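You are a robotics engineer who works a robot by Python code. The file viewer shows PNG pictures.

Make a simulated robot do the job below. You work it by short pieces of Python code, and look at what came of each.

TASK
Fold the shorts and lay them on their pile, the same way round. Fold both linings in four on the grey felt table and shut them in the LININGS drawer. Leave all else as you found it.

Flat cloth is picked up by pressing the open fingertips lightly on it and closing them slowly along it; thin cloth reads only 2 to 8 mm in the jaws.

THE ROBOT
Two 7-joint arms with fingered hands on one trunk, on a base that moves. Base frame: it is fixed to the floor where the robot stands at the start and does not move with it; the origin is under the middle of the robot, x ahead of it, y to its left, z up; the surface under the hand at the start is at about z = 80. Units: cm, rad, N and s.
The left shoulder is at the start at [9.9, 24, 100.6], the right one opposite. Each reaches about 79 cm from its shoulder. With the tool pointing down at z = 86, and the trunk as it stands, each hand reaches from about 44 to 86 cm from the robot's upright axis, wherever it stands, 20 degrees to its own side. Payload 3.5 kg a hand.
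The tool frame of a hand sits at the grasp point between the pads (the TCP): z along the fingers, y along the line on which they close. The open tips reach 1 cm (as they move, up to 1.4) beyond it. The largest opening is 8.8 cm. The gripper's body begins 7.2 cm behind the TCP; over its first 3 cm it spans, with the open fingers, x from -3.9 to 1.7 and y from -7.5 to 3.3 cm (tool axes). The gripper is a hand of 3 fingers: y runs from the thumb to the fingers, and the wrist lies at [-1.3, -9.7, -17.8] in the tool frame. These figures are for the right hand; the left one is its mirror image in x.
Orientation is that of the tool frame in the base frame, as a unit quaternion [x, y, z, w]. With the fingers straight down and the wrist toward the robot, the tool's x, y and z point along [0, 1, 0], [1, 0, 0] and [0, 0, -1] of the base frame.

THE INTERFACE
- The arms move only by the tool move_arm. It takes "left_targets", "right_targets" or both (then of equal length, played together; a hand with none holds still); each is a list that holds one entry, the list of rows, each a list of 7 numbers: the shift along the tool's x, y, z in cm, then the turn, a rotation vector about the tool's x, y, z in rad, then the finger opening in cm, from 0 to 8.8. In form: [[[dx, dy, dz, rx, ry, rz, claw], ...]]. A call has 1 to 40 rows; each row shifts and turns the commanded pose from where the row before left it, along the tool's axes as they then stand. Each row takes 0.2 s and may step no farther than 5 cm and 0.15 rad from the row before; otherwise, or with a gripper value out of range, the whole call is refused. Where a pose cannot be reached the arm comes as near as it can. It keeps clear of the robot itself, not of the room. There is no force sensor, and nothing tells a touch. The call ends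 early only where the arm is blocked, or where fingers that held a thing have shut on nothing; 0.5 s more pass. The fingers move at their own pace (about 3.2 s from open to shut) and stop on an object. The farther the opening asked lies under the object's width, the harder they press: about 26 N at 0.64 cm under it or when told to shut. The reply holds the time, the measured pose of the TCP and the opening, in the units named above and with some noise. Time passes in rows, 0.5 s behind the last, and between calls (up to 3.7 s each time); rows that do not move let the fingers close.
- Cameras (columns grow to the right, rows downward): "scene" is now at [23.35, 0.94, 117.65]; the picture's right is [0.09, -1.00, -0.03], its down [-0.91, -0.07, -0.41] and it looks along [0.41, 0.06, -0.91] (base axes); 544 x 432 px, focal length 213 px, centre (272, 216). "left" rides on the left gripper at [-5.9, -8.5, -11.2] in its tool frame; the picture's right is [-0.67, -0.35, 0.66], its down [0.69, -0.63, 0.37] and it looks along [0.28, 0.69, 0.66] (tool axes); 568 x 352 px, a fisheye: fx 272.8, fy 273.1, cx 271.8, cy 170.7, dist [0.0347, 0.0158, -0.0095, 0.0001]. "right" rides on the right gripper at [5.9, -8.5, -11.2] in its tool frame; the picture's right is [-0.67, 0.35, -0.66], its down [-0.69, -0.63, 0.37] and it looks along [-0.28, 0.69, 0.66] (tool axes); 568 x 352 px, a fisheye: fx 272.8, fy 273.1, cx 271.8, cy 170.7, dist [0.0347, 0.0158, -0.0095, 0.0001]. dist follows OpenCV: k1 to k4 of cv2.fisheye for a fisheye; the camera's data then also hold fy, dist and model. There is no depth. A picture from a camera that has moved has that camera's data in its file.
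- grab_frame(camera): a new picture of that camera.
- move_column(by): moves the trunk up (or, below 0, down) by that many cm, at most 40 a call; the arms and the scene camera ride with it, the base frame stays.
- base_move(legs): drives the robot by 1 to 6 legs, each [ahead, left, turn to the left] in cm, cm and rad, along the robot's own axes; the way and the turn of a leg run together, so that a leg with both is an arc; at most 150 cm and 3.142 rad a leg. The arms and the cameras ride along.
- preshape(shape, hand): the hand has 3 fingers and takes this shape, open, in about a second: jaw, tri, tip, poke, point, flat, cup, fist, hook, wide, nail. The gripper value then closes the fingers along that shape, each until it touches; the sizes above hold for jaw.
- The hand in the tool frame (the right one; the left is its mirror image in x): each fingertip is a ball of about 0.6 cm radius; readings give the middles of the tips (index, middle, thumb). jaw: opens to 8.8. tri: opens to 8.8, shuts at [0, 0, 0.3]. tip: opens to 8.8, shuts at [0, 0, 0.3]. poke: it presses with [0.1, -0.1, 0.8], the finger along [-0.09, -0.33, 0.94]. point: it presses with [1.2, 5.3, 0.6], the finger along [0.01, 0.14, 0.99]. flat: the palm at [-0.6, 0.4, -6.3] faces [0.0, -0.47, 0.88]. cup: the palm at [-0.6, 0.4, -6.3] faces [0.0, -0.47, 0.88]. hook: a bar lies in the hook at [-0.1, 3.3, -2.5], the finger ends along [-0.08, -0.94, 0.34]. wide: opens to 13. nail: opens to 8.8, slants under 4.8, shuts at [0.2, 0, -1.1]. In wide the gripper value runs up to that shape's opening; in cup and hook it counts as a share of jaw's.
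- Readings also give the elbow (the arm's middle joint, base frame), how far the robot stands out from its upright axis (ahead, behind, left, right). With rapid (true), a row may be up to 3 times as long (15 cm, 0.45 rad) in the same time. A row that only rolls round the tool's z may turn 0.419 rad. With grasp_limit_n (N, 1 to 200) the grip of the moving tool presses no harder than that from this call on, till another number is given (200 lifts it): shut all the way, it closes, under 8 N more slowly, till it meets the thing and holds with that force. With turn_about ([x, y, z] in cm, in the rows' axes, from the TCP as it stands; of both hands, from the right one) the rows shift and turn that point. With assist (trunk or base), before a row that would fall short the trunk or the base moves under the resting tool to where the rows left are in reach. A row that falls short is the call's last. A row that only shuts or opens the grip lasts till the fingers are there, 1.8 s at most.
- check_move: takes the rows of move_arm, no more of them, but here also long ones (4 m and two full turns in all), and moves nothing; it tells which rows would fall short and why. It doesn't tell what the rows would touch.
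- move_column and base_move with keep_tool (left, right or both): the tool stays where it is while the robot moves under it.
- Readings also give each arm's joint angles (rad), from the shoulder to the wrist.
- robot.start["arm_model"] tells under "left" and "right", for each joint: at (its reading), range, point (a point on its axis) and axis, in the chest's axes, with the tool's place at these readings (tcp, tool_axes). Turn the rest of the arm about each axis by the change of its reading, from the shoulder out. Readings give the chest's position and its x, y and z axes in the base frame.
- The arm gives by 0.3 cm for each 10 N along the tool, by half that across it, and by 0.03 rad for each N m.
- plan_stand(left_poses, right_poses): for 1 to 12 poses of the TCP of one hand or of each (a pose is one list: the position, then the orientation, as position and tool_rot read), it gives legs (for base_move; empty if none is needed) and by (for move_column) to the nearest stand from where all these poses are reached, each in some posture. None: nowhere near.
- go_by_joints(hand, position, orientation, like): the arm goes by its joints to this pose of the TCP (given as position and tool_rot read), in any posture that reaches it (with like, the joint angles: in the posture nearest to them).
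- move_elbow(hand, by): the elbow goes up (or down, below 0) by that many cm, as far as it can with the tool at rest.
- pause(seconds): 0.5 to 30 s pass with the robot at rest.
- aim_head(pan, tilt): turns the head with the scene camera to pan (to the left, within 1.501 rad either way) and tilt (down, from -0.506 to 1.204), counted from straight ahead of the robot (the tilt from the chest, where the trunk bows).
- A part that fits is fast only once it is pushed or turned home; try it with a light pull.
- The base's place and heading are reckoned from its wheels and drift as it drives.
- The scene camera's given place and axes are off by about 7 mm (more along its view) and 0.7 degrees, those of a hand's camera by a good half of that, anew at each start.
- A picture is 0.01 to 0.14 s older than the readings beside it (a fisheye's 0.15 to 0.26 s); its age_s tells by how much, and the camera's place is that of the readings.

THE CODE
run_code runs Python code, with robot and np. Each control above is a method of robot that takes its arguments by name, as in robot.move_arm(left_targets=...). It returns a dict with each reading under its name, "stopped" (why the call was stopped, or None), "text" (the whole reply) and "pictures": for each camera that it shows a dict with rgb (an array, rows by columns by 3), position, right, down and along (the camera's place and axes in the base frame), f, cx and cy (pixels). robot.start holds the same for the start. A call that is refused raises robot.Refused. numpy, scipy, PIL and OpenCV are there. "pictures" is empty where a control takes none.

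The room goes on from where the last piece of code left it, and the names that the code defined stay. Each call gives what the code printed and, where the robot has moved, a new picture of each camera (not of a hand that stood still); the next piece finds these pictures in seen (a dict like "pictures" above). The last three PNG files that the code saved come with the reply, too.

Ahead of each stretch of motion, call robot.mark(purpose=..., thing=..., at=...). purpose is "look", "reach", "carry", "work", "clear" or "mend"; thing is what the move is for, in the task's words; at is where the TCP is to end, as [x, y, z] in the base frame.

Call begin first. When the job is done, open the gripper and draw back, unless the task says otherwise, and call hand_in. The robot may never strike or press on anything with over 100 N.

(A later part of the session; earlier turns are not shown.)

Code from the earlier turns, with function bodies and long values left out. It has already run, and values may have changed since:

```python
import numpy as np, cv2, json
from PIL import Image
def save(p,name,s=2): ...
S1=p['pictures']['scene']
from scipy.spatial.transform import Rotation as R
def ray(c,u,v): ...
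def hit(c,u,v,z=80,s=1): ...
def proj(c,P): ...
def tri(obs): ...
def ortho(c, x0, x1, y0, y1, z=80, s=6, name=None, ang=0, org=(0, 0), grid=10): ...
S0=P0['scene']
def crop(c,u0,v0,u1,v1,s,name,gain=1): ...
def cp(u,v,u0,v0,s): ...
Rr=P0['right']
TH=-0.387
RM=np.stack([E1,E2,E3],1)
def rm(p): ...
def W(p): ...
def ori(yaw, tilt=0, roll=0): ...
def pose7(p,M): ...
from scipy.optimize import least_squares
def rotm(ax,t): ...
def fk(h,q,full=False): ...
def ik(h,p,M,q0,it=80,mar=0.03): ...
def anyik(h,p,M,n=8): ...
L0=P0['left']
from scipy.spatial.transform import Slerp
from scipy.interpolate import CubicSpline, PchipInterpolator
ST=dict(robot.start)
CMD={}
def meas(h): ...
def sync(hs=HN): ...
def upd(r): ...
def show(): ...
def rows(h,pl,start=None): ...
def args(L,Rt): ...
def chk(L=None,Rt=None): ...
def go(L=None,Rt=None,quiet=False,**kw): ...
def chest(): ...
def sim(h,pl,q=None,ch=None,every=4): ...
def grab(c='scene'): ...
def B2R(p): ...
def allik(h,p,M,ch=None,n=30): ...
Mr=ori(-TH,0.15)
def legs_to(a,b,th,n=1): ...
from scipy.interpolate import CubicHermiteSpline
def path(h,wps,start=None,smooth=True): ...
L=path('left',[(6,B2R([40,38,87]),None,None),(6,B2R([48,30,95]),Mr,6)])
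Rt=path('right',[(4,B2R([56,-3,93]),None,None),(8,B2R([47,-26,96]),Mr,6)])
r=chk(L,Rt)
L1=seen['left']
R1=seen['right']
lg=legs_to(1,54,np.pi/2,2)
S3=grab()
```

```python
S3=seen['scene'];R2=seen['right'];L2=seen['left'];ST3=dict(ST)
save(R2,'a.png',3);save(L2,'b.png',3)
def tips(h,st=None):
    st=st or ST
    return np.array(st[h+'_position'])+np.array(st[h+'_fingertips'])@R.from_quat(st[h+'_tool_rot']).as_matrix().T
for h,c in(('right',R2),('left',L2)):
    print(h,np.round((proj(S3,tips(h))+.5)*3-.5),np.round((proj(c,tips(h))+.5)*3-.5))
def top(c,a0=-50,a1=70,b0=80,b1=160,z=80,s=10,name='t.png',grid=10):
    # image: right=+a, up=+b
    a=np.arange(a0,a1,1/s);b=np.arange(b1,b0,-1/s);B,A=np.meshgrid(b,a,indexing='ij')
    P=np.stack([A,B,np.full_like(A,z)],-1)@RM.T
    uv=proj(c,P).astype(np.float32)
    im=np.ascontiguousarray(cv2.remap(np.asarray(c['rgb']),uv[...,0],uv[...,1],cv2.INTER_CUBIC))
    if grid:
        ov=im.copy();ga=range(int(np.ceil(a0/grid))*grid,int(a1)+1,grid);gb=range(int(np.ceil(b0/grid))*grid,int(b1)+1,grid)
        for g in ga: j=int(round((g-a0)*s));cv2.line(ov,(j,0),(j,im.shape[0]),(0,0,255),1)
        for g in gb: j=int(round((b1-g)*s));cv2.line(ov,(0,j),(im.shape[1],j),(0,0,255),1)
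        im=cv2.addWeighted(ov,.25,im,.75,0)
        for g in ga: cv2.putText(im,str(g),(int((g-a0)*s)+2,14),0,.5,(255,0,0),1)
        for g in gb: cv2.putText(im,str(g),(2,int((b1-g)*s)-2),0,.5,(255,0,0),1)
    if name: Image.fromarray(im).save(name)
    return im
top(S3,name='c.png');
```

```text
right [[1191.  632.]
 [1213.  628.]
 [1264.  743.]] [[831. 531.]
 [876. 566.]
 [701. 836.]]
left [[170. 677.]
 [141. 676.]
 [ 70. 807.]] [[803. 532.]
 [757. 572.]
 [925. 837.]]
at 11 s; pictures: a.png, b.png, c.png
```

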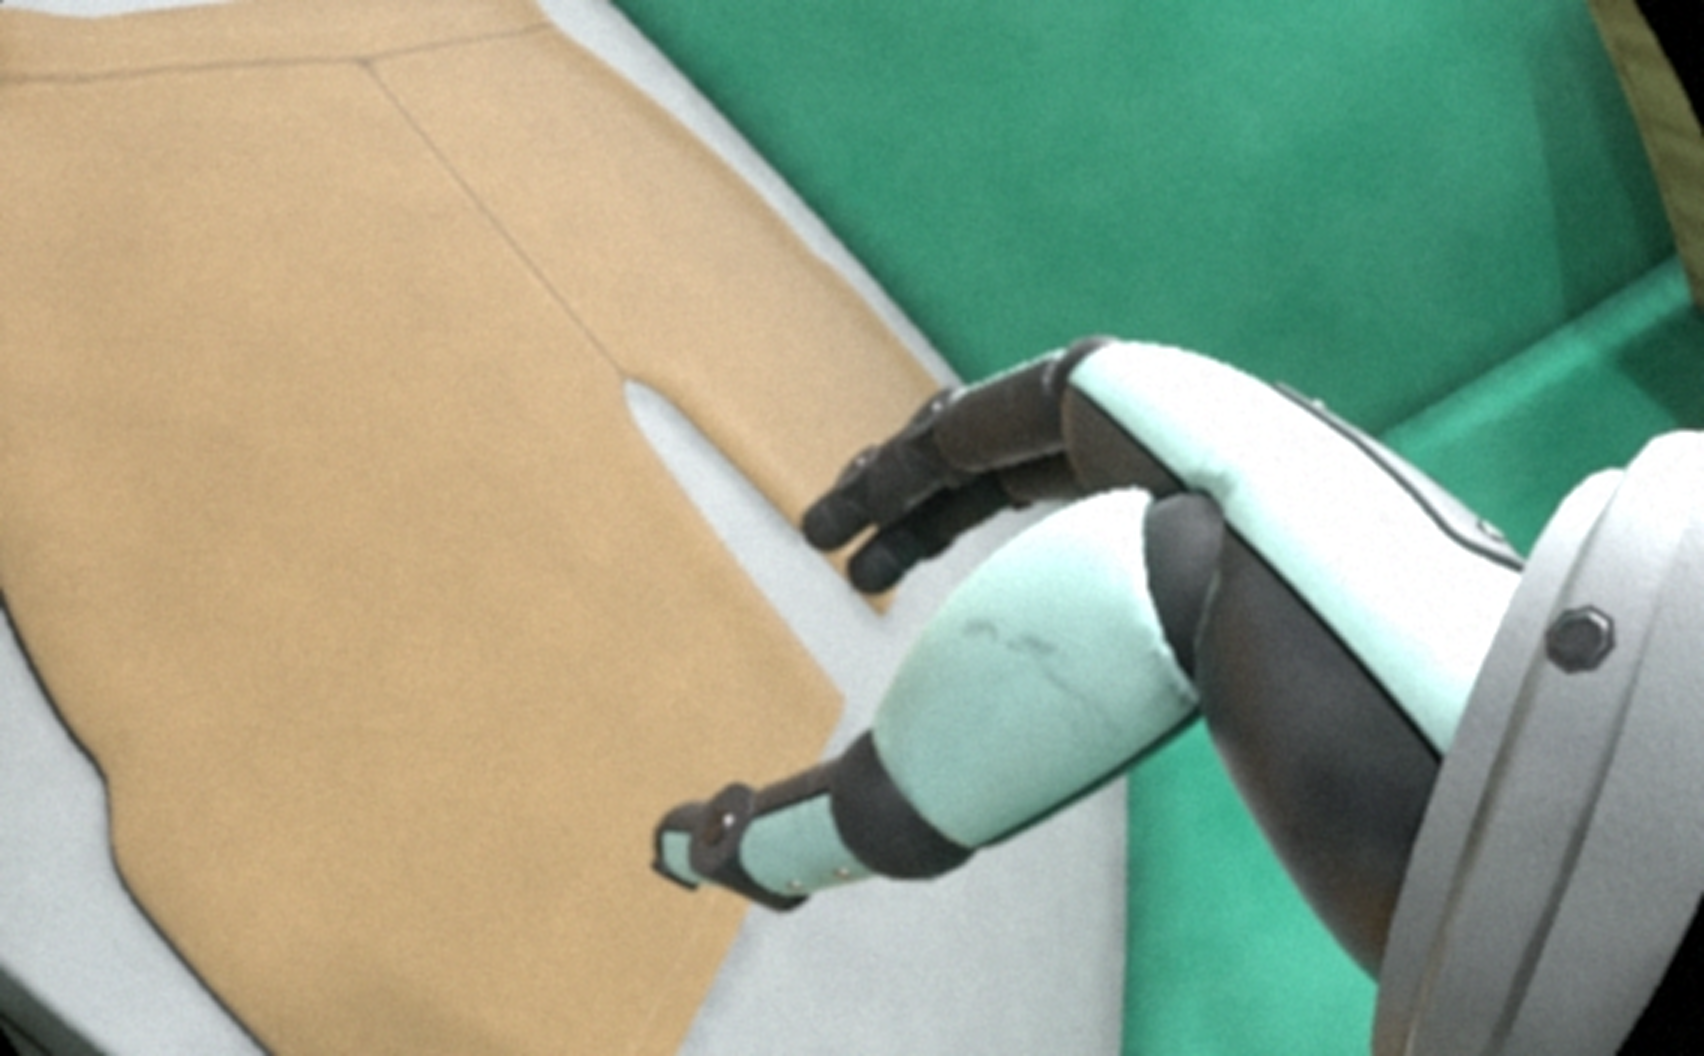

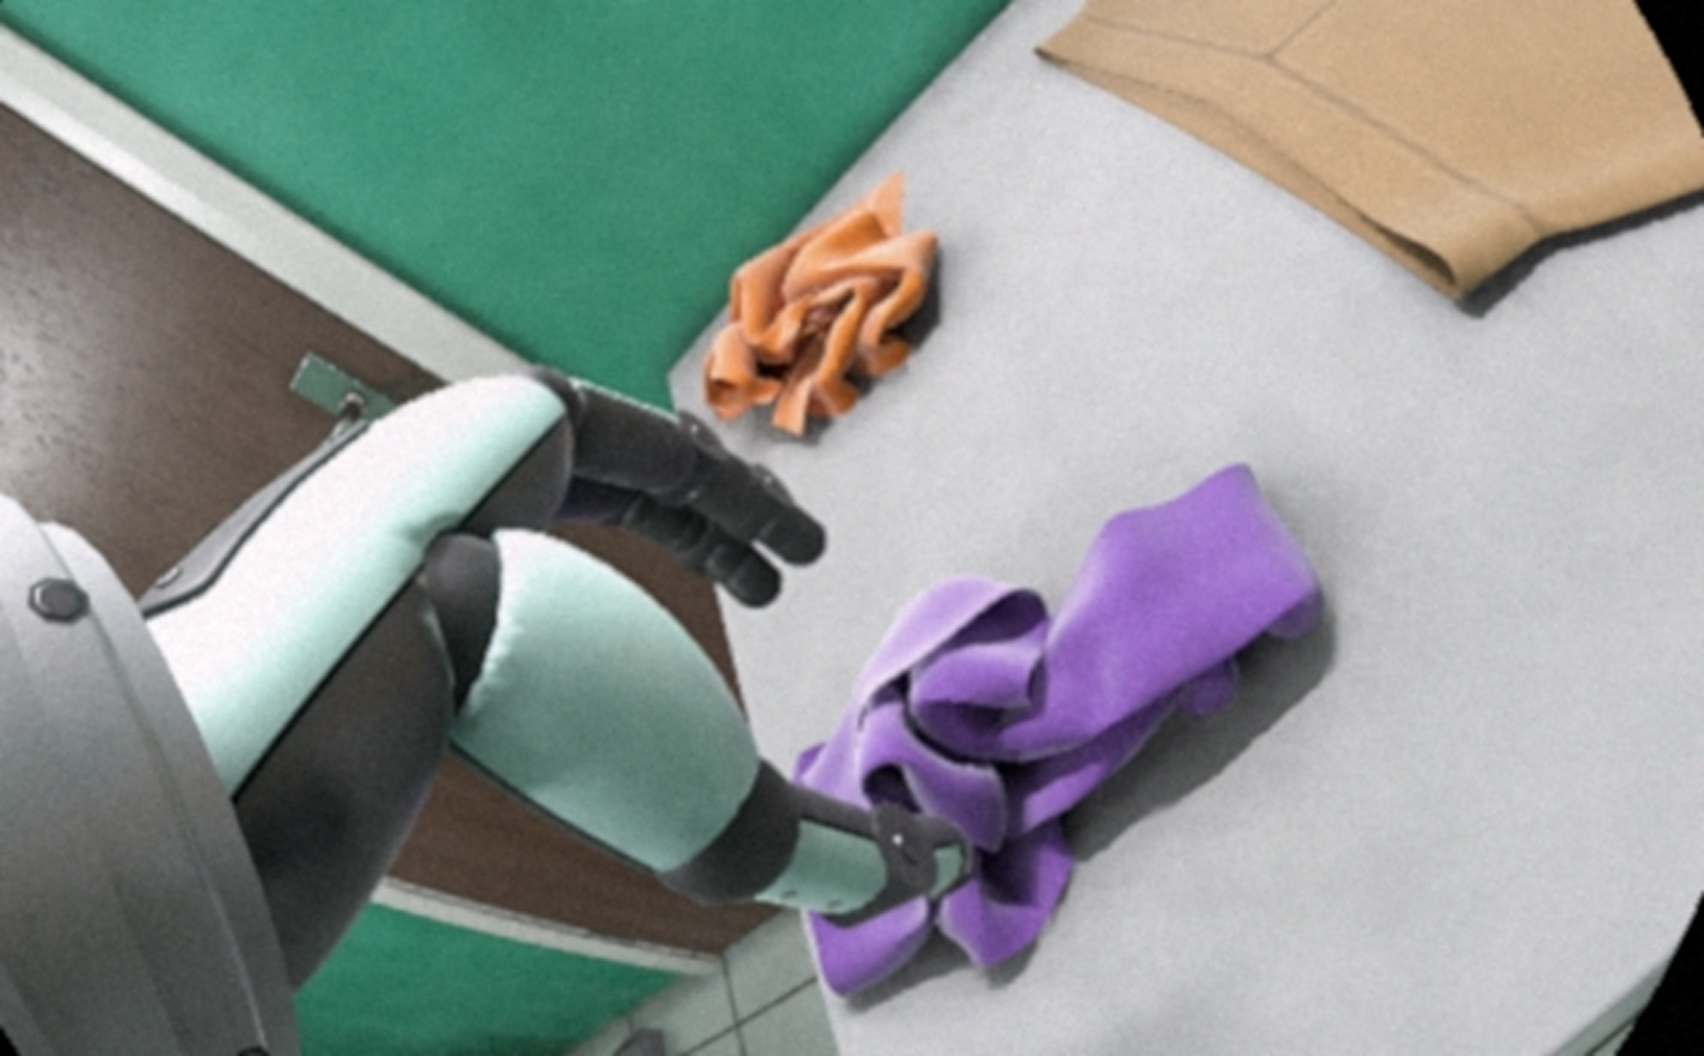

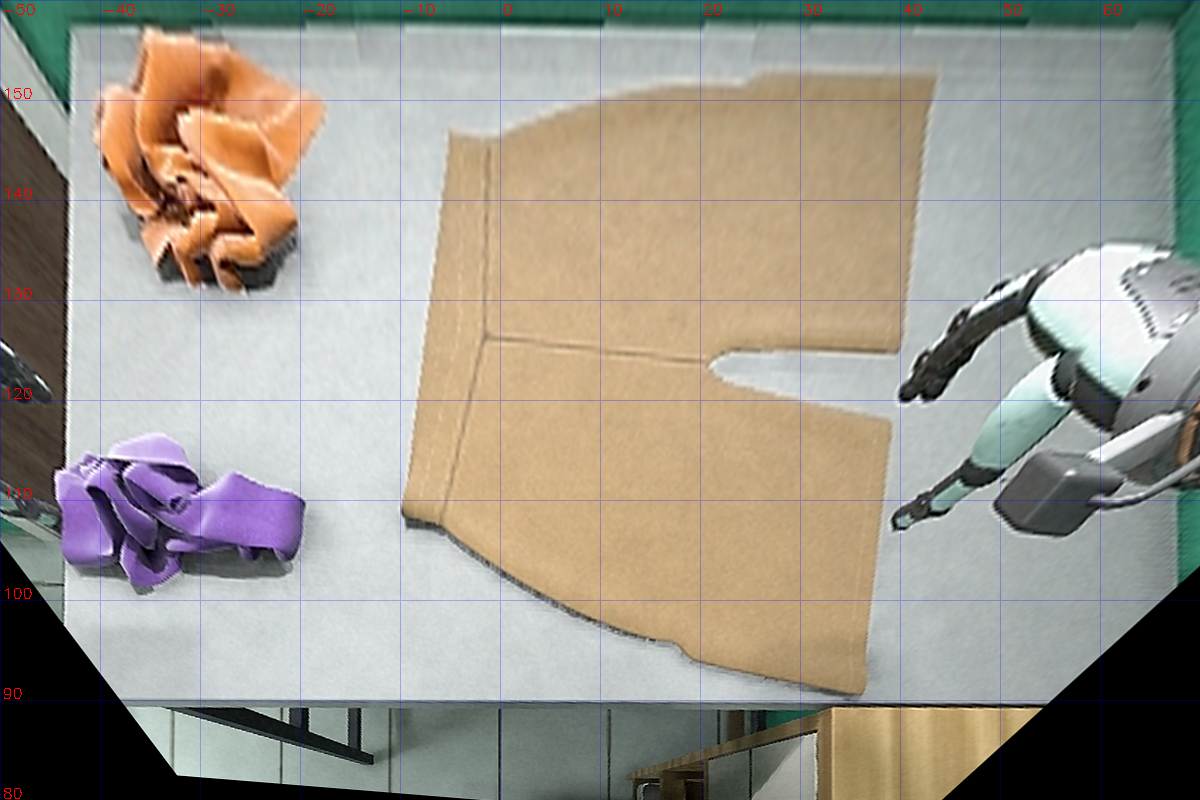

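```python
CAL={k:np.zeros(6) for k in ('scene','left','right')}
def fix(c,n,cal=None):
    if c.get('fixed'): return c
    x=(cal or CAL)[n];A=np.stack([c['right'],c['down'],c['along']],1);A=R.from_matrix(A).as_matrix()
    A2=A@R.from_rotvec(x[3:]).as_matrix();d=dict(c);d.update(position=np.array(c['position'])+A@x[:3],right=A2[:,0],down=A2[:,1],along=A2[:,2],fixed=True);return d
def c3(u,v): return cp(u,v,0,0,3)
S,Rn,Ln='scene','right','left'
tr,tl_=tips('right',ST3),tips('left',ST3)
KN=[(S3,S,tr[0],c3(1182,633),1),(S3,S,tr[1],c3(1202,630),1),(S3,S,tl_[0],c3(198,668),1),(S3,S,tl_[1],c3(171,668),1),
    (R2,Rn,tr[0],c3(830,524),2),(R2,Rn,tr[1],c3(874,567),2),(L2,Ln,tl_[0],c3(798,538),2),(L2,Ln,tl_[1],c3(753,581),2)]
FE={
'T':[(S3,S,c3(732,611)),(R2,Rn,c3(368,62)),(L2,Ln,c3(1271,56))],
'crotch':[(S3,S,c3(966,624)),(R2,Rn,c3(625,377))],
'nih':[(S3,S,c3(1175,658)),(R2,Rn,c3(843,698))],
'fih':[(S3,S,c3(1148,610)),(R2,Rn,c3(884,617))],
'wbf':[(S3,S,c3(737,503)),(R2,Rn,c3(552,24)),(L2,Ln,c3(1082,20))],
'wf':[(S3,S,c3(705,499)),(L2,Ln,c3(1035,51))],
'wn':[(S3,S,c3(615,768)),(L2,Ln,c3(1460,298))],
'tbl':[(S3,S,c3(401,459)),(L2,Ln,c3(668,380))],
'otip':[(S3,S,c3(599,490)),(L2,Ln,c3(901,172))],
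'notch':[(S3,S,c3(1027,922)),(R2,Rn,c3(104,775))],
'ptip':[(S3,S,c3(171,880)),(L2,Ln,c3(986,967))],
'pleg':[(S0,S,cp(1288,458,125,70,8)),(L1,Ln,c3(1396,72)),(Rr,Rn,(225,161))],
'pleg2':[(S0,S,cp(1338,518,125,70,8)),(L1,Ln,c3(1450,68)),(Rr,Rn,(225,193.7))],
'pwR':[(L1,Ln,c3(1159,121)),(Rr,Rn,(224.5,49))],
'pFL':[(S0,S,cp(82,603,125,70,8)),(L1,Ln,c3(914,770)),(S1,S,c3(1238,658))],
'pwb':[(S0,S,cp(535,132,125,70,8)),(L1,Ln,c3(880,359))],
'cFL':[(S0,S,c3(112,347)),(S1,S,c3(1066,497)),(L1,Ln,c3(512,932))],
'cBR':[(S0,S,c3(1058,352)),(R1,Rn,(171,97))],
'h1':[(S0,S,c3(553,597)),(S1,S,c3(1250,866)),(L0,Ln,c3(1072,112)),(L1,Ln,c3(1289,831))],
'h2':[(S0,S,c3(437,541)),(S1,S,c3(1172,738)),(L0,Ln,c3(697,370)),(L1,Ln,c3(1012,905))],
'h3':[(S0,S,c3(603,658)),(S1,S,c3(1236,943)),(L0,Ln,c3(1220,358)),(L1,Ln,c3(1346,868))],
}
def BA(FE,KN,verbose=True):
    ks=list(FE);X0=[tri([(fix(c,n),*uv) for c,n,uv in FE[k]])[0] for k in ks]
    sg=np.r_[[.6,.6,1.2,.012,.012,.012],[.35,.35,.5,.007,.007,.007]*2]
    def res(x):
        cal=dict(scene=x[:6],left=x[6:12],right=x[12:18]);o=[x[:18]/sg];cache={}
        def F(c,n):
            if id(c) not in cache: cache[id(c)]=fix(c,n,cal)
            return cache[id(c)]
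        for c,n,X,uv,s in KN: o.append((proj(F(c,n),X)-uv)/s)
        for i,k in enumerate(ks):
            for c,n,uv in FE[k]: o.append((proj(F(c,n),x[18+3*i:21+3*i])-uv)/.8)
        return np.concatenate(o)
    s=least_squares(res,np.r_[CAL['scene'],CAL['left'],CAL['right'],np.ravel(X0)],loss='soft_l1')
    x=s.x;CAL.update(scene=x[:6],left=x[6:12],right=x[12:18])
    if verbose:
        print({k:np.round(v,4) for k,v in CAL.items()})
        for i,k in enumerate(ks):
            X=x[18+3*i:21+3*i];print(k,rm(X),[np.round(proj(fix(c,n),X)-uv,1).tolist() for c,n,uv in FE[k]])
        for c,n,X,uv,s in KN: print(n,np.round(proj(fix(c,n),X)-uv,1))
BA(FE,KN)
```

```text
{'scene': array([ 0.7004,  0.329 , -1.0779,  0.0077, -0.016 , -0.0092]), 'left': array([ 6.850e-02, -1.371e-01, -6.710e-02,  1.000e-04,  1.100e-03,
       -1.900e-03]), 'right': array([ 0.0441,  0.1126,  0.094 ,  0.001 ,  0.0007, -0.0026])}
T [ -1.6 125.8  80.7] [[0.6, 0.3], [-0.2, -0.0], [-0.3, -0.1]]
crotch [ 20.8 123.7  80.3] [[-0.0, 0.1], [0.1, -0.0]]
nih [ 40.4 119.5  78.9] [[-0.1, 0.6], [0.2, -0.1]]
fih [ 41.7 127.7  78.4] [[0.2, -0.6], [-0.3, 0.1]]
wbf [ -1.9 144.6  81. ] [[-0.2, 0.8], [0.0, 0.1], [-0.3, -0.3]]
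wf [ -5.6 146.   81.1] [[-0.0, -0.1], [0.1, 0.0]]
wn [ -9.9 107.5  80.9] [[-0.0, 1.0], [-0.2, -0.2]]
tbl [-45.3 158.1  80. ] [[0.2, 0.3], [-0.3, -0.1]]
otip [-18.6 149.1  80.6] [[-0.0, -0.1], [0.0, 0.0]]
notch [17.7 94.7 81.1] [[-0.2, -0.3], [-0.1, 0.2]]
ptip [-36.8 100.2  80.8] [[-0.1, 0.1], [-0.0, -0.1]]
pleg [56.9 25.9 82.3] [[-0.2, -0.9], [-0.0, 0.2], [-0.0, 0.2]]
pleg2 [55.9 23.8 81.7] [[-0.2, -0.6], [0.5, 0.4], [0.2, -0.1]]
pwR [62.9 36.  82.9] [[-0.1, -0.1], [-0.1, 0.1]]
pFL [36.4 53.6 82.8] [[0.1, 0.1], [0.1, -0.1], [-0.3, -0.5]]
pwb [58.4 54.1 83.2] [[-0.1, -0.6], [0.3, 0.2]]
cFL [33.5 89.1 80.2] [[-0.2, 0.0], [-0.1, 0.3], [0.1, -0.2]]
cBR [68.7 13.3 79.9] [[-0.1, 1.6], [0.4, -0.3]]
h1 [34.  44.  69.8] [[1.1, 0.1], [-0.0, -0.2], [-0.3, 0.0], [0.3, 0.2]]
h2 [33.8 57.9 69.7] [[0.6, -0.1], [0.1, -0.4], [-0.0, -0.0], [-0.0, 0.4]]
h3 [33.9 44.1 57.3] [[0.2, -0.7], [-0.3, -0.1], [0.2, 0.0], [-0.1, -0.0]]
scene [0.2 0.7]
scene [0.5 0.5]
scene [-0.2  0.1]
scene [-0.4 -0.3]
right [-0.7  0.8]
right [-0.3 -1.8]
left [0.3 0.1]
left [ 0.  -0.9]
at 11 s; pictures: none, as the robot has not moved
```

```python
def G(n='scene'): return fix(grab(n),n)
def SE(n='scene'): return fix(seen[n],n)
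S3f=fix(S3,S)
top(S3f,z=80.6,name='a.png',s=12)
for n,uv in dict(wf=(705,499),wn=(615,768),hf=(1082,471),hn=(1343,980),fih=(1148,610),nih=(1175,658),cr=(966,624),T=(732,611)).items(): print(n,rm(hit(S3f,*uv,80.6,3)))
for n,uv in dict(tbl=(401,459),tbr=(1233,452),fe0=(0,1099),fe1=(1300,998),cFL=(1310,1010)).items(): print(n,rm(hit(S3f,*uv,80,3)))
```

```text
wf [ -5.7 146.8  80.6]
wn [-10.  108.   80.6]
hf [ 43.1 153.   80.6]
hn [36.2 90.4 80.6]
fih [ 39.5 124.9  80.6]
nih [ 39.  118.1  80.6]
cr [ 20.7 123.4  80.6]
T [ -1.8 126.   80.6]
tbl [-45.5 158.4  80. ]
tbr [ 67.7 159.2  80. ]
fe0 [-38.5  88.8  80. ]
fe1 [33.4 89.7 80. ]
cFL [33.6 89.  80. ]
at 11 s; pictures: a.png
```

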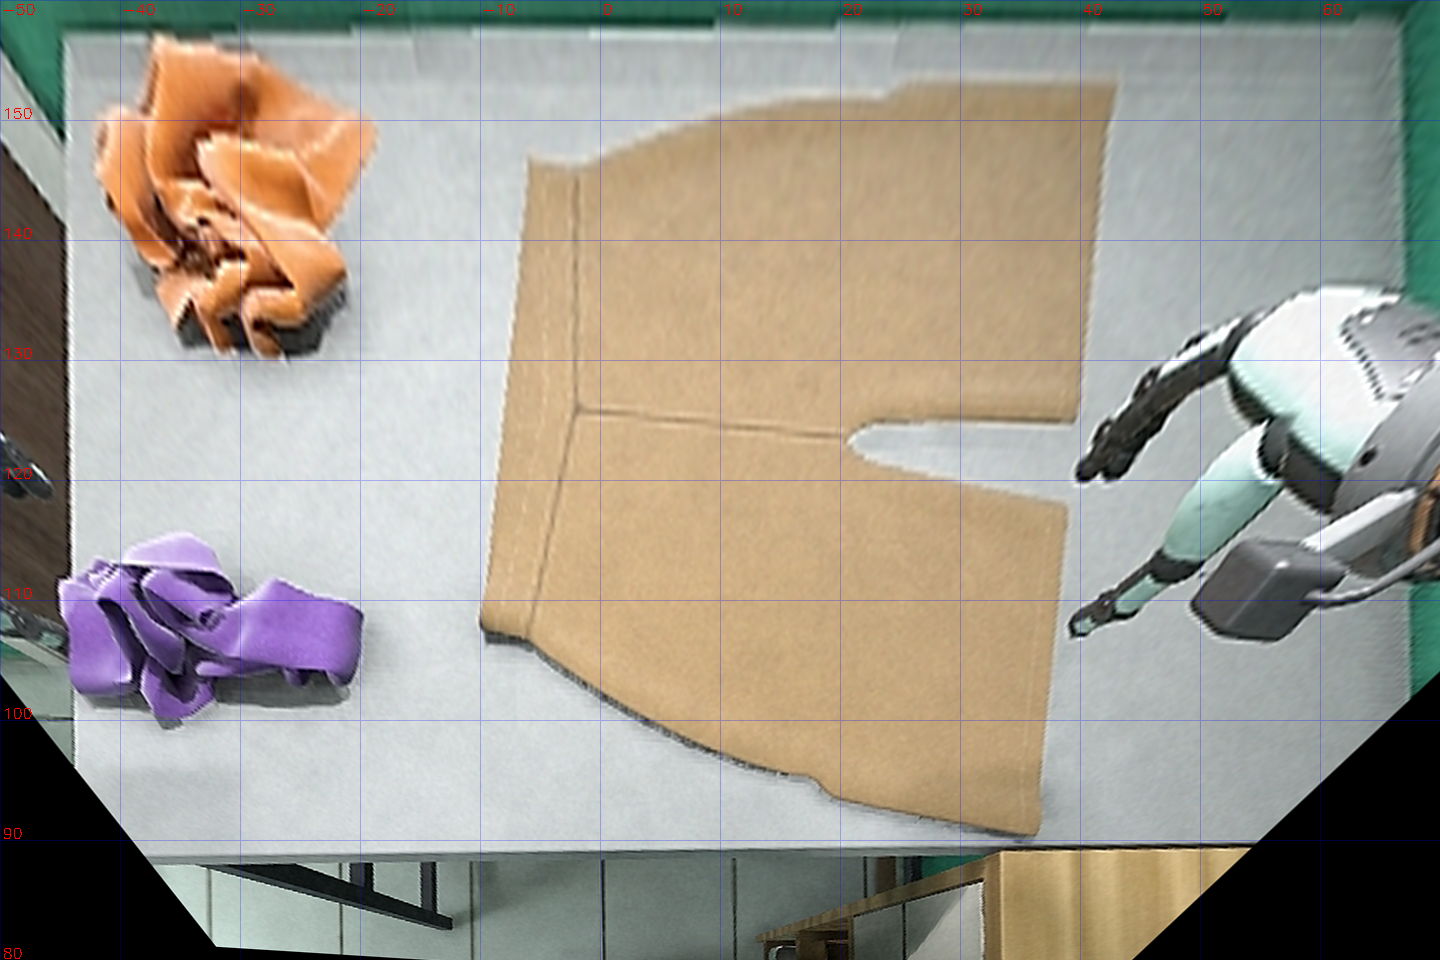

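```python
robot.mark(purpose="look",thing="grey felt table",at=ST['right_position'])
upd(robot.aim_head(pan=-0.55,tilt=0.95))
S4=G();save(S4,'a.png',3)
x,y,t=ST['robot x, y, heading']
def body(p,st=None):
    x,y,t=(st or ST)['robot x, y, heading'];return np.round(rotm([0,0,1],-t)@(np.array(p)-[x,y,0]),1)
print(body(S4['position']),body(fix(S0,S)['position'],robot.start))
```

```text
[ 20.6  -4.2 118.4] [ 23.   -0.  118.5]
at 13 s; pictures: scene, a.png
```

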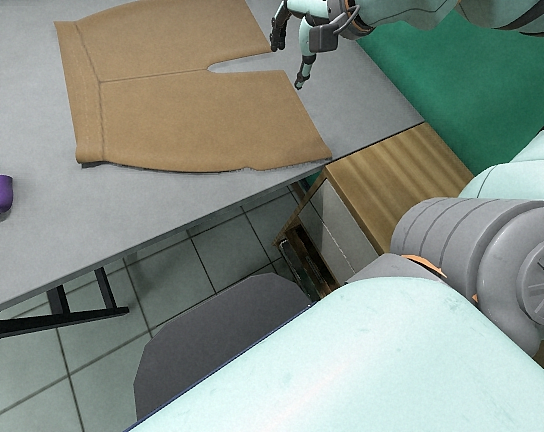

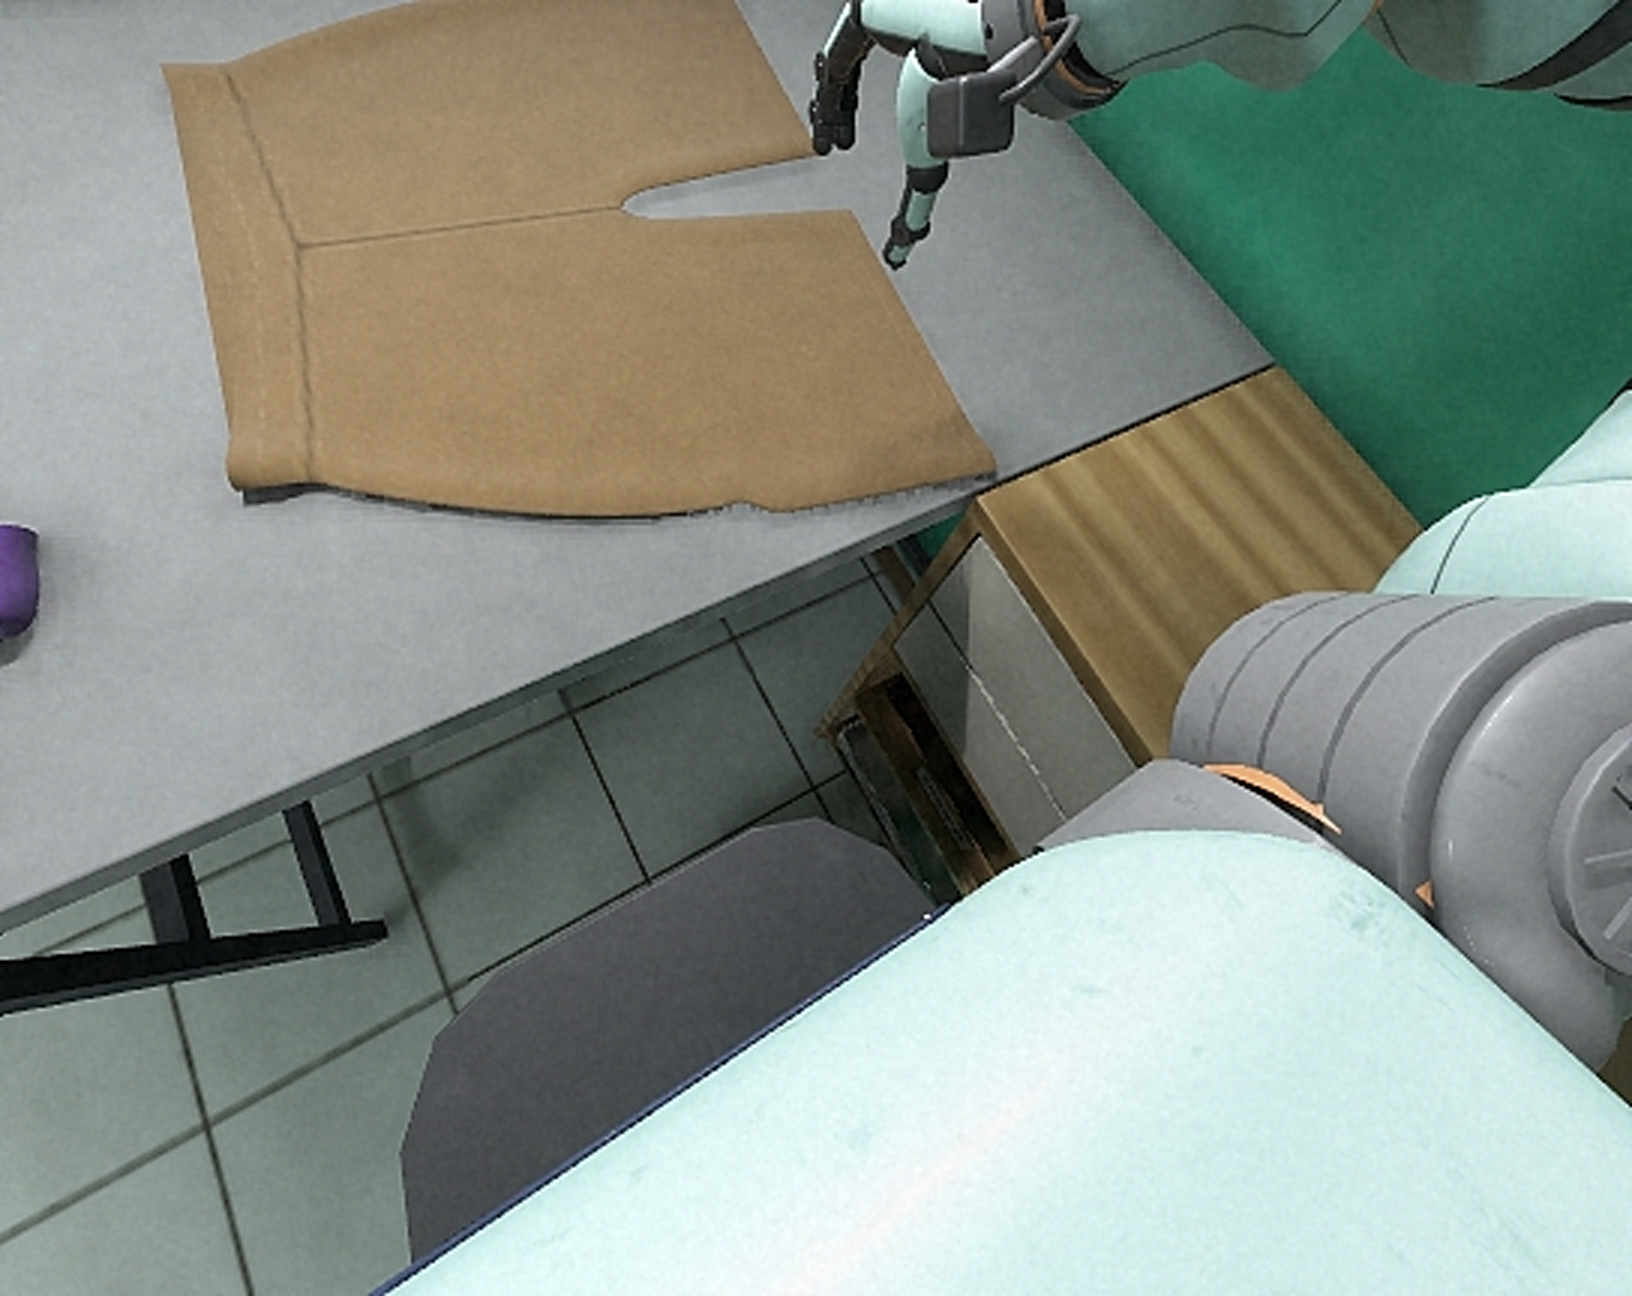

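```python
def tobody(c,st):
    x,y,t=st['robot x, y, heading'];Q=rotm([0,0,1],-t);d=dict(c)
    d.update(position=Q@(np.array(c['position'])-[x,y,0]),right=Q@c['right'],down=Q@c['down'],along=Q@c['along']);return d
a=tobody(fix(S0,S),robot.start);b=tobody(S4,ST)
for p,q in [((645,962),(437,1036)),((578,1040),(400,1155)),((1050,1005),(814,819)),((1115,1105),(887,850)),((960,965),(752,829)),((730,940),(490,979))]:
    X,e=tri([(a,*c3(*p)),(b,*c3(*q))]);print(np.round(X,1),e)
# chest trim
for z in [90,95,100,105,110]: print(z,np.round([hit(a,415,1195,z,3),hit(a,1000,1283,z,3),hit(b,372,1293,z,3),hit(b,950,905,z,3)],1).tolist())
for n,uv in dict(wf=(161,63),wn=(227,462),hn=(996,471),nih=(853,211),cr=(621,207),T=(300,246)).items(): print(n,rm(hit(S4,*uv,80.6,3)))
```

```text
[20.9 11.7 76.5] [array([-0.1,  0.2]), array([ 0.1, -0.2])]
[16.9 13.9 78.8] [array([-0.1,  0.1]), array([ 0. , -0.2])]
[ 21.  -11.6  77.3] [array([-0.4,  1. ]), array([-0.1, -0.9])]
[ 17.1 -14.3  78.6] [array([ 0.1, -0.1]), array([0. , 0.1])]
[22.7 -9.  63.5] [array([ 0.2, -0.4]), array([-0. ,  0.4])]
[22.2  5.4 86.1] [array([-1.6,  3.6]), array([-0.1, -4.1])]
90 [[13.4, 14.6, 90.0], [13.4, -6.0, 90.0], [14.8, 10.6, 90.0], [14.8, -12.7, 90.0]]
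95 [[15.0, 12.0, 95.0], [15.0, -5.0, 95.0], [15.8, 8.0, 95.0], [15.9, -11.2, 95.0]]
100 [[16.7, 9.5, 100.0], [16.7, -3.9, 100.0], [16.9, 5.4, 100.0], [16.9, -9.7, 100.0]]
105 [[18.4, 6.9, 105.0], [18.4, -2.9, 105.0], [17.9, 2.8, 105.0], [17.9, -8.2, 105.0]]
110 [[20.1, 4.3, 110.0], [20.1, -1.8, 110.0], [18.9, 0.2, 110.0], [18.9, -6.7, 110.0]]
wf [ -6.  147.1  80.6]
wn [-10.1 109.8  80.6]
hn [36.  90.2 80.6]
nih [ 39.  117.4  80.6]
cr [ 20.7 123.3  80.6]
T [ -1.9 125.9  80.6]
at 13 s; pictures: none, as the robot has not moved
```

```python
def chk1(h,p,M):
    r=robot.check_move(**{h+'_targets':[rows(h,[(np.array(p,float),M,4)])]});return r['text']
for b in [132,135,138,141]:
    print(b,chk1('right',[33,b,81],ori(np.pi/2-.2,0))[:600]);print()
for b in [134,137,140]:
    print(b,chk1('left',[-10,b,81],ori(np.pi/2,0))[:600]);print()
```

```text
132 every row is in reach
right fingertips at the last pose, as now bent (base frame): [[81.9, 112.9, 80.8], [83.1, 112.2, 80.8], [78.3, 106.6, 80.8]]

135 every row is in reach
right fingertips at the last pose, as now bent (base frame): [[83.1, 115.7, 80.8], [84.3, 115.0, 80.8], [79.5, 109.4, 80.8]]

138 right hand would fall short: row 1 (row 1: joint 7 at its end (1 is at the shoulder); short by 3.3 cm and 0.017 rad; the last pose is in reach with the trunk moved by -5.0 cm; with assist the robot looks for a place from which the rows are in reach)
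right fingertips at the last pose, as now bent (base frame): [[84.2, 118.4, 80.8], [85.4, 117.8, 80.8], [80.6, 112.2, 80.8]]

141 right hand would fall short: row 1 (row 1: joint 7 at its end (1 is at the shoulder); short by 6.2 cm and 0.052 rad; no clear posture reaches the last pose from here; it does with the base 10.0 cm ahead and 0.0 to the left; with assist the robot looks for a place from which the rows are in reach)
right fingertips at the last pose, as now bent (base frame): [[85.3, 121.2, 80.8], [86.5, 120.5, 80.8], [81.7, 115.0, 80.8]]

134 every row is in reach
left fingertips at the last pose, as now bent (base frame): [[43.1, 131.0, 80.8], [41.8, 131.5, 80.8], [39.9, 124.4, 80.9]]

137 left hand would fall short: row 1 (row 1: the arm is stretched; short by 3.0 cm and 0.017 rad; the last pose is in reach with the trunk moved by -10.0 cm; with assist the robot looks for a place from which the rows are in reach)
left fingertips at the last pose, as now bent (base frame): [[44.2, 133.8, 80.8], [42.9, 134.3, 80.8], [41.0, 127.2, 80.9]]

140 left hand would fall short: row 1 (row 1: the arm is stretched; short by 6.1 cm and 0.017 rad; no clear posture reaches the last pose from here; it does with the base 20.0 cm ahead and 0.0 to the left; with assist the robot looks for a place from which the rows are in reach)
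left fingertips at the last pose, as now bent (base frame): [[45.4, 136.6, 80.8], [44.1, 137.1, 80.8], [42.2, 130.0, 80.9]]
at 13 s; pictures: scene
```

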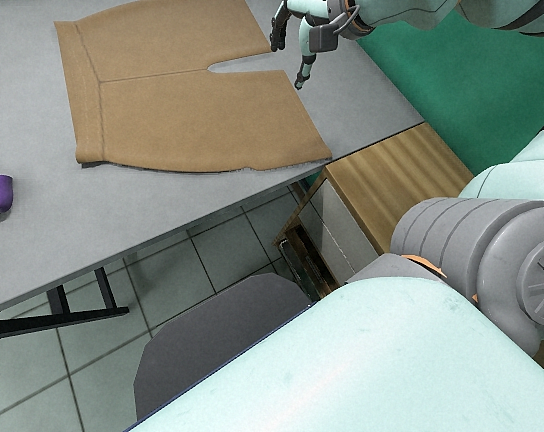

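```python
print(ST['left_fingertips'],ST['right_fingertips'],ST['left_finger_gap'])
ch=chest()
for h,p,M in [('right',(31,118,100),ori(np.pi/2,0.15)),('left',(-12,118,100),ori(np.pi/2,.15))]:
    o=allik(h,p,M,ch=ch,n=24);o.sort(key=lambda x:(np.sign(x[0][5]),x[1][2]));print(h)
    for q,el in o: print('  ',np.round(q,2),np.round(el))
# near poses at the end of the fold, as if base were 15 cm back
for p in [(27,104,82),(27,108,82),(27,100,82)]:
  for tl in (.3,.6,.9):
    print(p,tl,chk1('right',p,ori(np.pi/2,tl)).split('\n')[0][:200]);print('   L',chk1('left',(2-p[0],p[1],p[2]),ori(np.pi/2,tl)).split('\n')[0][:200])
```

```text
[[-0.51, 3.52, 0.34], [0.93, 3.64, 0.31], [0.02, -3.68, 0.16]] [[0.47, 3.5, 0.3], [-0.84, 3.64, 0.2], [0.02, -3.75, 0.22]] 5.99
right
   [ 1.67 -0.01  0.92  1.74  0.41 -2.47  0.29] [16. 95. 95.]
   [ 1.95 -0.15  1.32  1.75 -0.14 -2.1  -0.22] [ 11.  94. 101.]
   [-0.94  2.34  1.5   1.57  1.77 -1.18  1.07] [ 46.  81. 113.]
   [-0.79  2.35  1.31  1.57  1.81 -1.1   1.05] [ 46.  81. 115.]
   [ 2.65  1.45 -2.25  1.74  1.77 -0.93  1.1 ] [ 46.  81. 119.]
   [ 2.68  0.04  2.3   1.74 -1.08 -1.15 -0.96] [ 11.  87. 121.]
   [-0.27  2.54  0.54  1.59  2.07 -0.72  0.88] [ 41.  79. 121.]
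   [1.27 0.76 0.1  1.72 2.79 2.43 2.5 ] [39. 92. 92.]
   [1.55 0.11 0.75 1.74 1.7  2.64 1.54] [20. 95. 92.]
   [ 1.49  1.37 -0.66  1.74 -2.46  1.64 -2.92] [ 48.  85. 105.]
   [ 1.95  1.52 -1.31  1.75 -2.17  1.32 -2.71] [ 49.  83. 111.]
   [ 2.08  1.53 -1.48  1.76 -2.12  1.25 -2.67] [ 48.  82. 113.]
   [-0.96  2.34  1.53  1.57 -2.03  1.19 -2.72] [ 46.  81. 113.]
   [-0.27  2.54  0.54  1.59 -1.44  0.72 -2.63] [ 41.  79. 121.]
   [2.83 0.22 2.54 1.73 1.35 0.85 1.62] [ 15.  85. 125.]
left
   [ 1.54 -0.15  0.41  1.7   0.54 -2.51  0.85] [-11.  92.  91.]
   [ 1.66 -0.34  0.68  1.7   0.14 -2.28  0.49] [-6. 90. 93.]
   [ 1.69 -0.37  0.74  1.71  0.06 -2.23  0.42] [-5. 90. 94.]
   [ 1.75  0.94 -0.84  1.71  1.59 -1.93  1.64] [-36.  93. 105.]
   [ 2.86  0.81 -2.54  1.7   1.92 -0.64  1.42] [-27.  83. 128.]
   [ 2.86  0.81 -2.54  1.7   1.92 -0.64  1.42] [-27.  83. 128.]
   [1.48 0.   0.24 1.69 1.81 2.64 2.08] [-15.  93.  90.]
   [ 1.49 -0.01  0.25  1.69  1.8   2.63  2.07] [-15.  93.  90.]
   [ 1.53 -0.14  0.4   1.7   1.71  2.52  2.02] [-11.  92.  91.]
   [ 1.75  0.94 -0.83  1.71 -2.81  1.94 -2.76] [-36.  93. 105.]
   [ 2.86 -0.3   2.53  1.7   1.38  0.95  2.06] [  0.  80. 118.]
   [ 2.45  1.08 -1.86  1.72 -2.09  1.2  -2.22] [-35.  88. 120.]
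(27, 104, 82) 0.3 right hand would fall short: row 1 (row 1: joint 4, 5 at its end (1 is at the shoulder); short by 3.6 cm and 0.035 rad; another posture of the arm reaches the last pose; with assist the robot looks fo
   L every row is in reach
(27, 104, 82) 0.6 right hand would fall short: row 1 (row 1: joint 4 at its end (1 is at the shoulder); short by 11.7 cm and 0.384 rad; another posture of the arm reaches the last pose; with assist the robot looks for 
   L every row is in reach
(27, 104, 82) 0.9 right hand would fall short: row 1 (row 1: joint 4 at its end (1 is at the shoulder); short by 13.9 cm and 0.733 rad; another posture of the arm reaches the last pose; with assist the robot looks for 
   L every row is in reach
(27, 108, 82) 0.3 right hand would fall short: row 1 (row 1: joint 5 at its end (1 is at the shoulder); short by 3.7 cm and 0.035 rad; another posture of the arm reaches the last pose; with assist the robot looks for a
   L every row is in reach
(27, 108, 82) 0.6 right hand would fall short: row 1 (row 1: joint 4, 5 at its end (1 is at the shoulder); short by 8.8 cm and 0.262 rad; another posture of the arm reaches the last pose; with assist the robot looks fo
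   L every row is in reach
(27, 108, 82) 0.9 right hand would fall short: row 1 (row 1: joint 1, 4 at its end (1 is at the shoulder); short by 13.9 cm and 0.681 rad; another posture of the arm reaches the last pose; with assist the robot looks f
   L every row is in reach
(27, 100, 82) 0.3 right hand would fall short: row 1 (row 1: joint 1, 4 at its end (1 is at the shoulder); short by 11.9 cm and 0.14 rad; the last pose is in reach with the trunk moved by 5.0 cm; with assist the robot 
   L every row is in reach
(27, 100, 82) 0.6 right hand would fall short: row 1 (row 1: joint 4 at its end (1 is at the shoulder); short by 13.5 cm and 0.436 rad; the last pose is in reach with the trunk moved by 5.0 cm; with assist the robot lo
   L left hand would fall short: row 1 (row 1: joint 4 at its end (1 is at the shoulder); short by 7.9 cm and 0.262 rad; the last pose is in reach with the trunk moved by 5.0 cm; with assist the robot look
(27, 100, 82) 0.9 right hand would fall short: row 1 (row 1: joint 4 at its end (1 is at the shoulder); short by 13.7 cm and 0.733 rad; another posture of the arm reaches the last pose; with assist the robot looks for 
   L left hand would fall short: row 1 (row 1: joint 4 at its end (1 is at the shoulder); short by 10.2 cm and 0.559 rad; another posture of the arm reaches the last pose; with assist the robot looks for a
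at 13 s; pictures: scene
```

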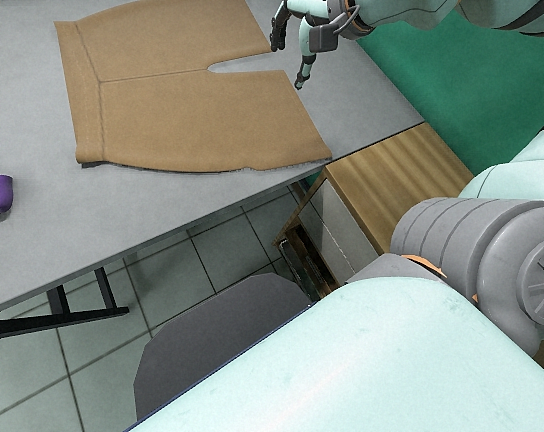

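```python
def gj(h,p,M,like):
    ps=pose7(p,M);r=upd(robot.go_by_joints(hand=h,position=ps[:3],orientation=ps[3:],like=[float(x) for x in like]));sync([h]);show();return r
robot.mark(purpose="reach",thing="shorts",at=list(W([31,118,100])))
gj('right',(31,118,100),ori(np.pi/2,.1),[1.6,1.2,-0.8,1.74,1.6,-1.7,1.5])
L=path('left',[(9,(-12,118,100),ori(np.pi/2,.1),4.5)])
r=chk(L,None)
if 'every row' in r['text']: go(L,None)
```

```text
t 16.7 stopped None base [ 1.1 53.4] 1.585 out [70.0, 26.0, 60.0, 54.0] trunk [-10.6, 34.9] chest [  1.   60.7 101.6]
left [-29.44 101.18  95.23] cmd [-29.49 101.28  95.16] z [-0.    0.15 -0.99] y [-0.01  0.99  0.15] gap 5.99 q [-0.112, 1.876, 0.759, 2.335, 1.693, -1.332, 1.436] elb [-51.3  68.7 110. ]
right [ 30.97 117.99  99.96] cmd [ 30.97 117.99  99.96] z [ 0.    0.1  -0.99] y [-0.    0.99  0.1 ] gap 6.12 q [1.55, 1.382, -0.712, 1.709, 1.74, -1.672, 1.206] elb [ 48.2  85.1 105.5]
left_targets 9 maxstep 3.69 0.005
left hand would fall short: row 7, 8, 9 (row 7: joint 2 at its end (1 is at the shoulder); short by 2.4 cm and 0.0 rad; another posture of the arm reaches the last pose; with assist the robot looks for a place from which the rows are in reach)
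left fingertips at the last pose, as now bent (base frame): [[35.2, 116.9, 100.1], [33.9, 117.4, 100.1], [32.0, 110.4, 99.5]]
at 17 s; pictures: scene, right
```

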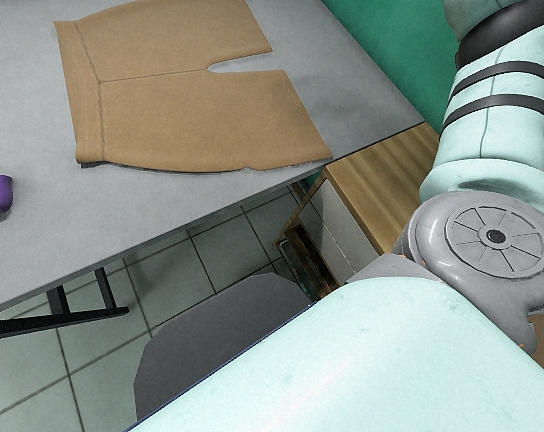

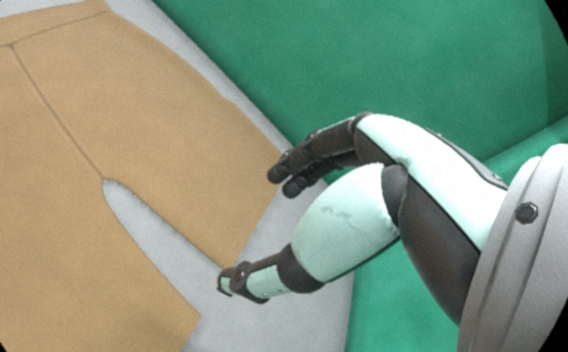

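```python
R3=SE('right');ST4=dict(ST)
robot.mark(purpose="reach",thing="shorts",at=list(W([-12,118,100])))
gj('left',(-12,118,100),ori(np.pi/2,.1),[1.75,0.94,-0.84,1.71,1.59,-1.93,1.64])
L3=G('left')
robot.mark(purpose="reach",thing="shorts",at=list(W([31,118,90])))
upd(robot.move_column(by=-10));sync();show()
print(ST['chest axes'])
S5=G();save(S5,'a.png',3)
```

```text
t 20.3 stopped None base [ 1.1 53.4] 1.585 out [70.0, 26.0, 44.0, 55.0] trunk [-10.6, 34.9] chest [  1.1  60.7 101.6]
left [-12.03 118.02 100.04] cmd [-12.03 118.02 100.04] z [ 0.    0.1  -0.99] y [-0.    0.99  0.1 ] gap 5.99 q [1.784, 0.946, -0.857, 1.686, 1.667, -1.958, 1.646] elb [-36.2  92.9 105.6]
right [ 31.12 118.04  99.96] cmd [ 30.97 117.99  99.96] z [ 0.    0.1  -0.99] y [-0.    0.99  0.1 ] gap 6.12 q [1.546, 1.386, -0.712, 1.712, 1.738, -1.669, 1.204] elb [ 48.3  85.  105.6]
t 22.1 stopped None base [ 1.1 53.4] 1.585 out [70.0, 26.0, 46.0, 56.0] trunk [-0.6, 44.9] chest [ 1.  66.4 89. ]
left [-12.07 117.81  90.26] cmd [-12.07 117.81  90.26] z [-0.    0.1  -0.99] y [0.   0.99 0.1 ] gap 5.99 q [2.215, 1.159, -1.054, 1.876, 1.88, -1.97, 1.813] elb [-38.5  95.8  97.8]
right [ 31.1  117.86  90.28] cmd [ 31.1  117.86  90.28] z [-0.    0.1  -0.99] y [0.   0.99 0.1 ] gap 6.12 q [1.759, 1.58, -0.618, 1.878, 1.918, -1.805, 1.325] elb [49.9 87.5 94. ]
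[[0.3145, 0.8027, -0.5067], [-0.931, 0.3651, 0.0005], [0.1855, 0.4716, 0.8621]]
at 22 s; pictures: scene, right, left, a.png
```

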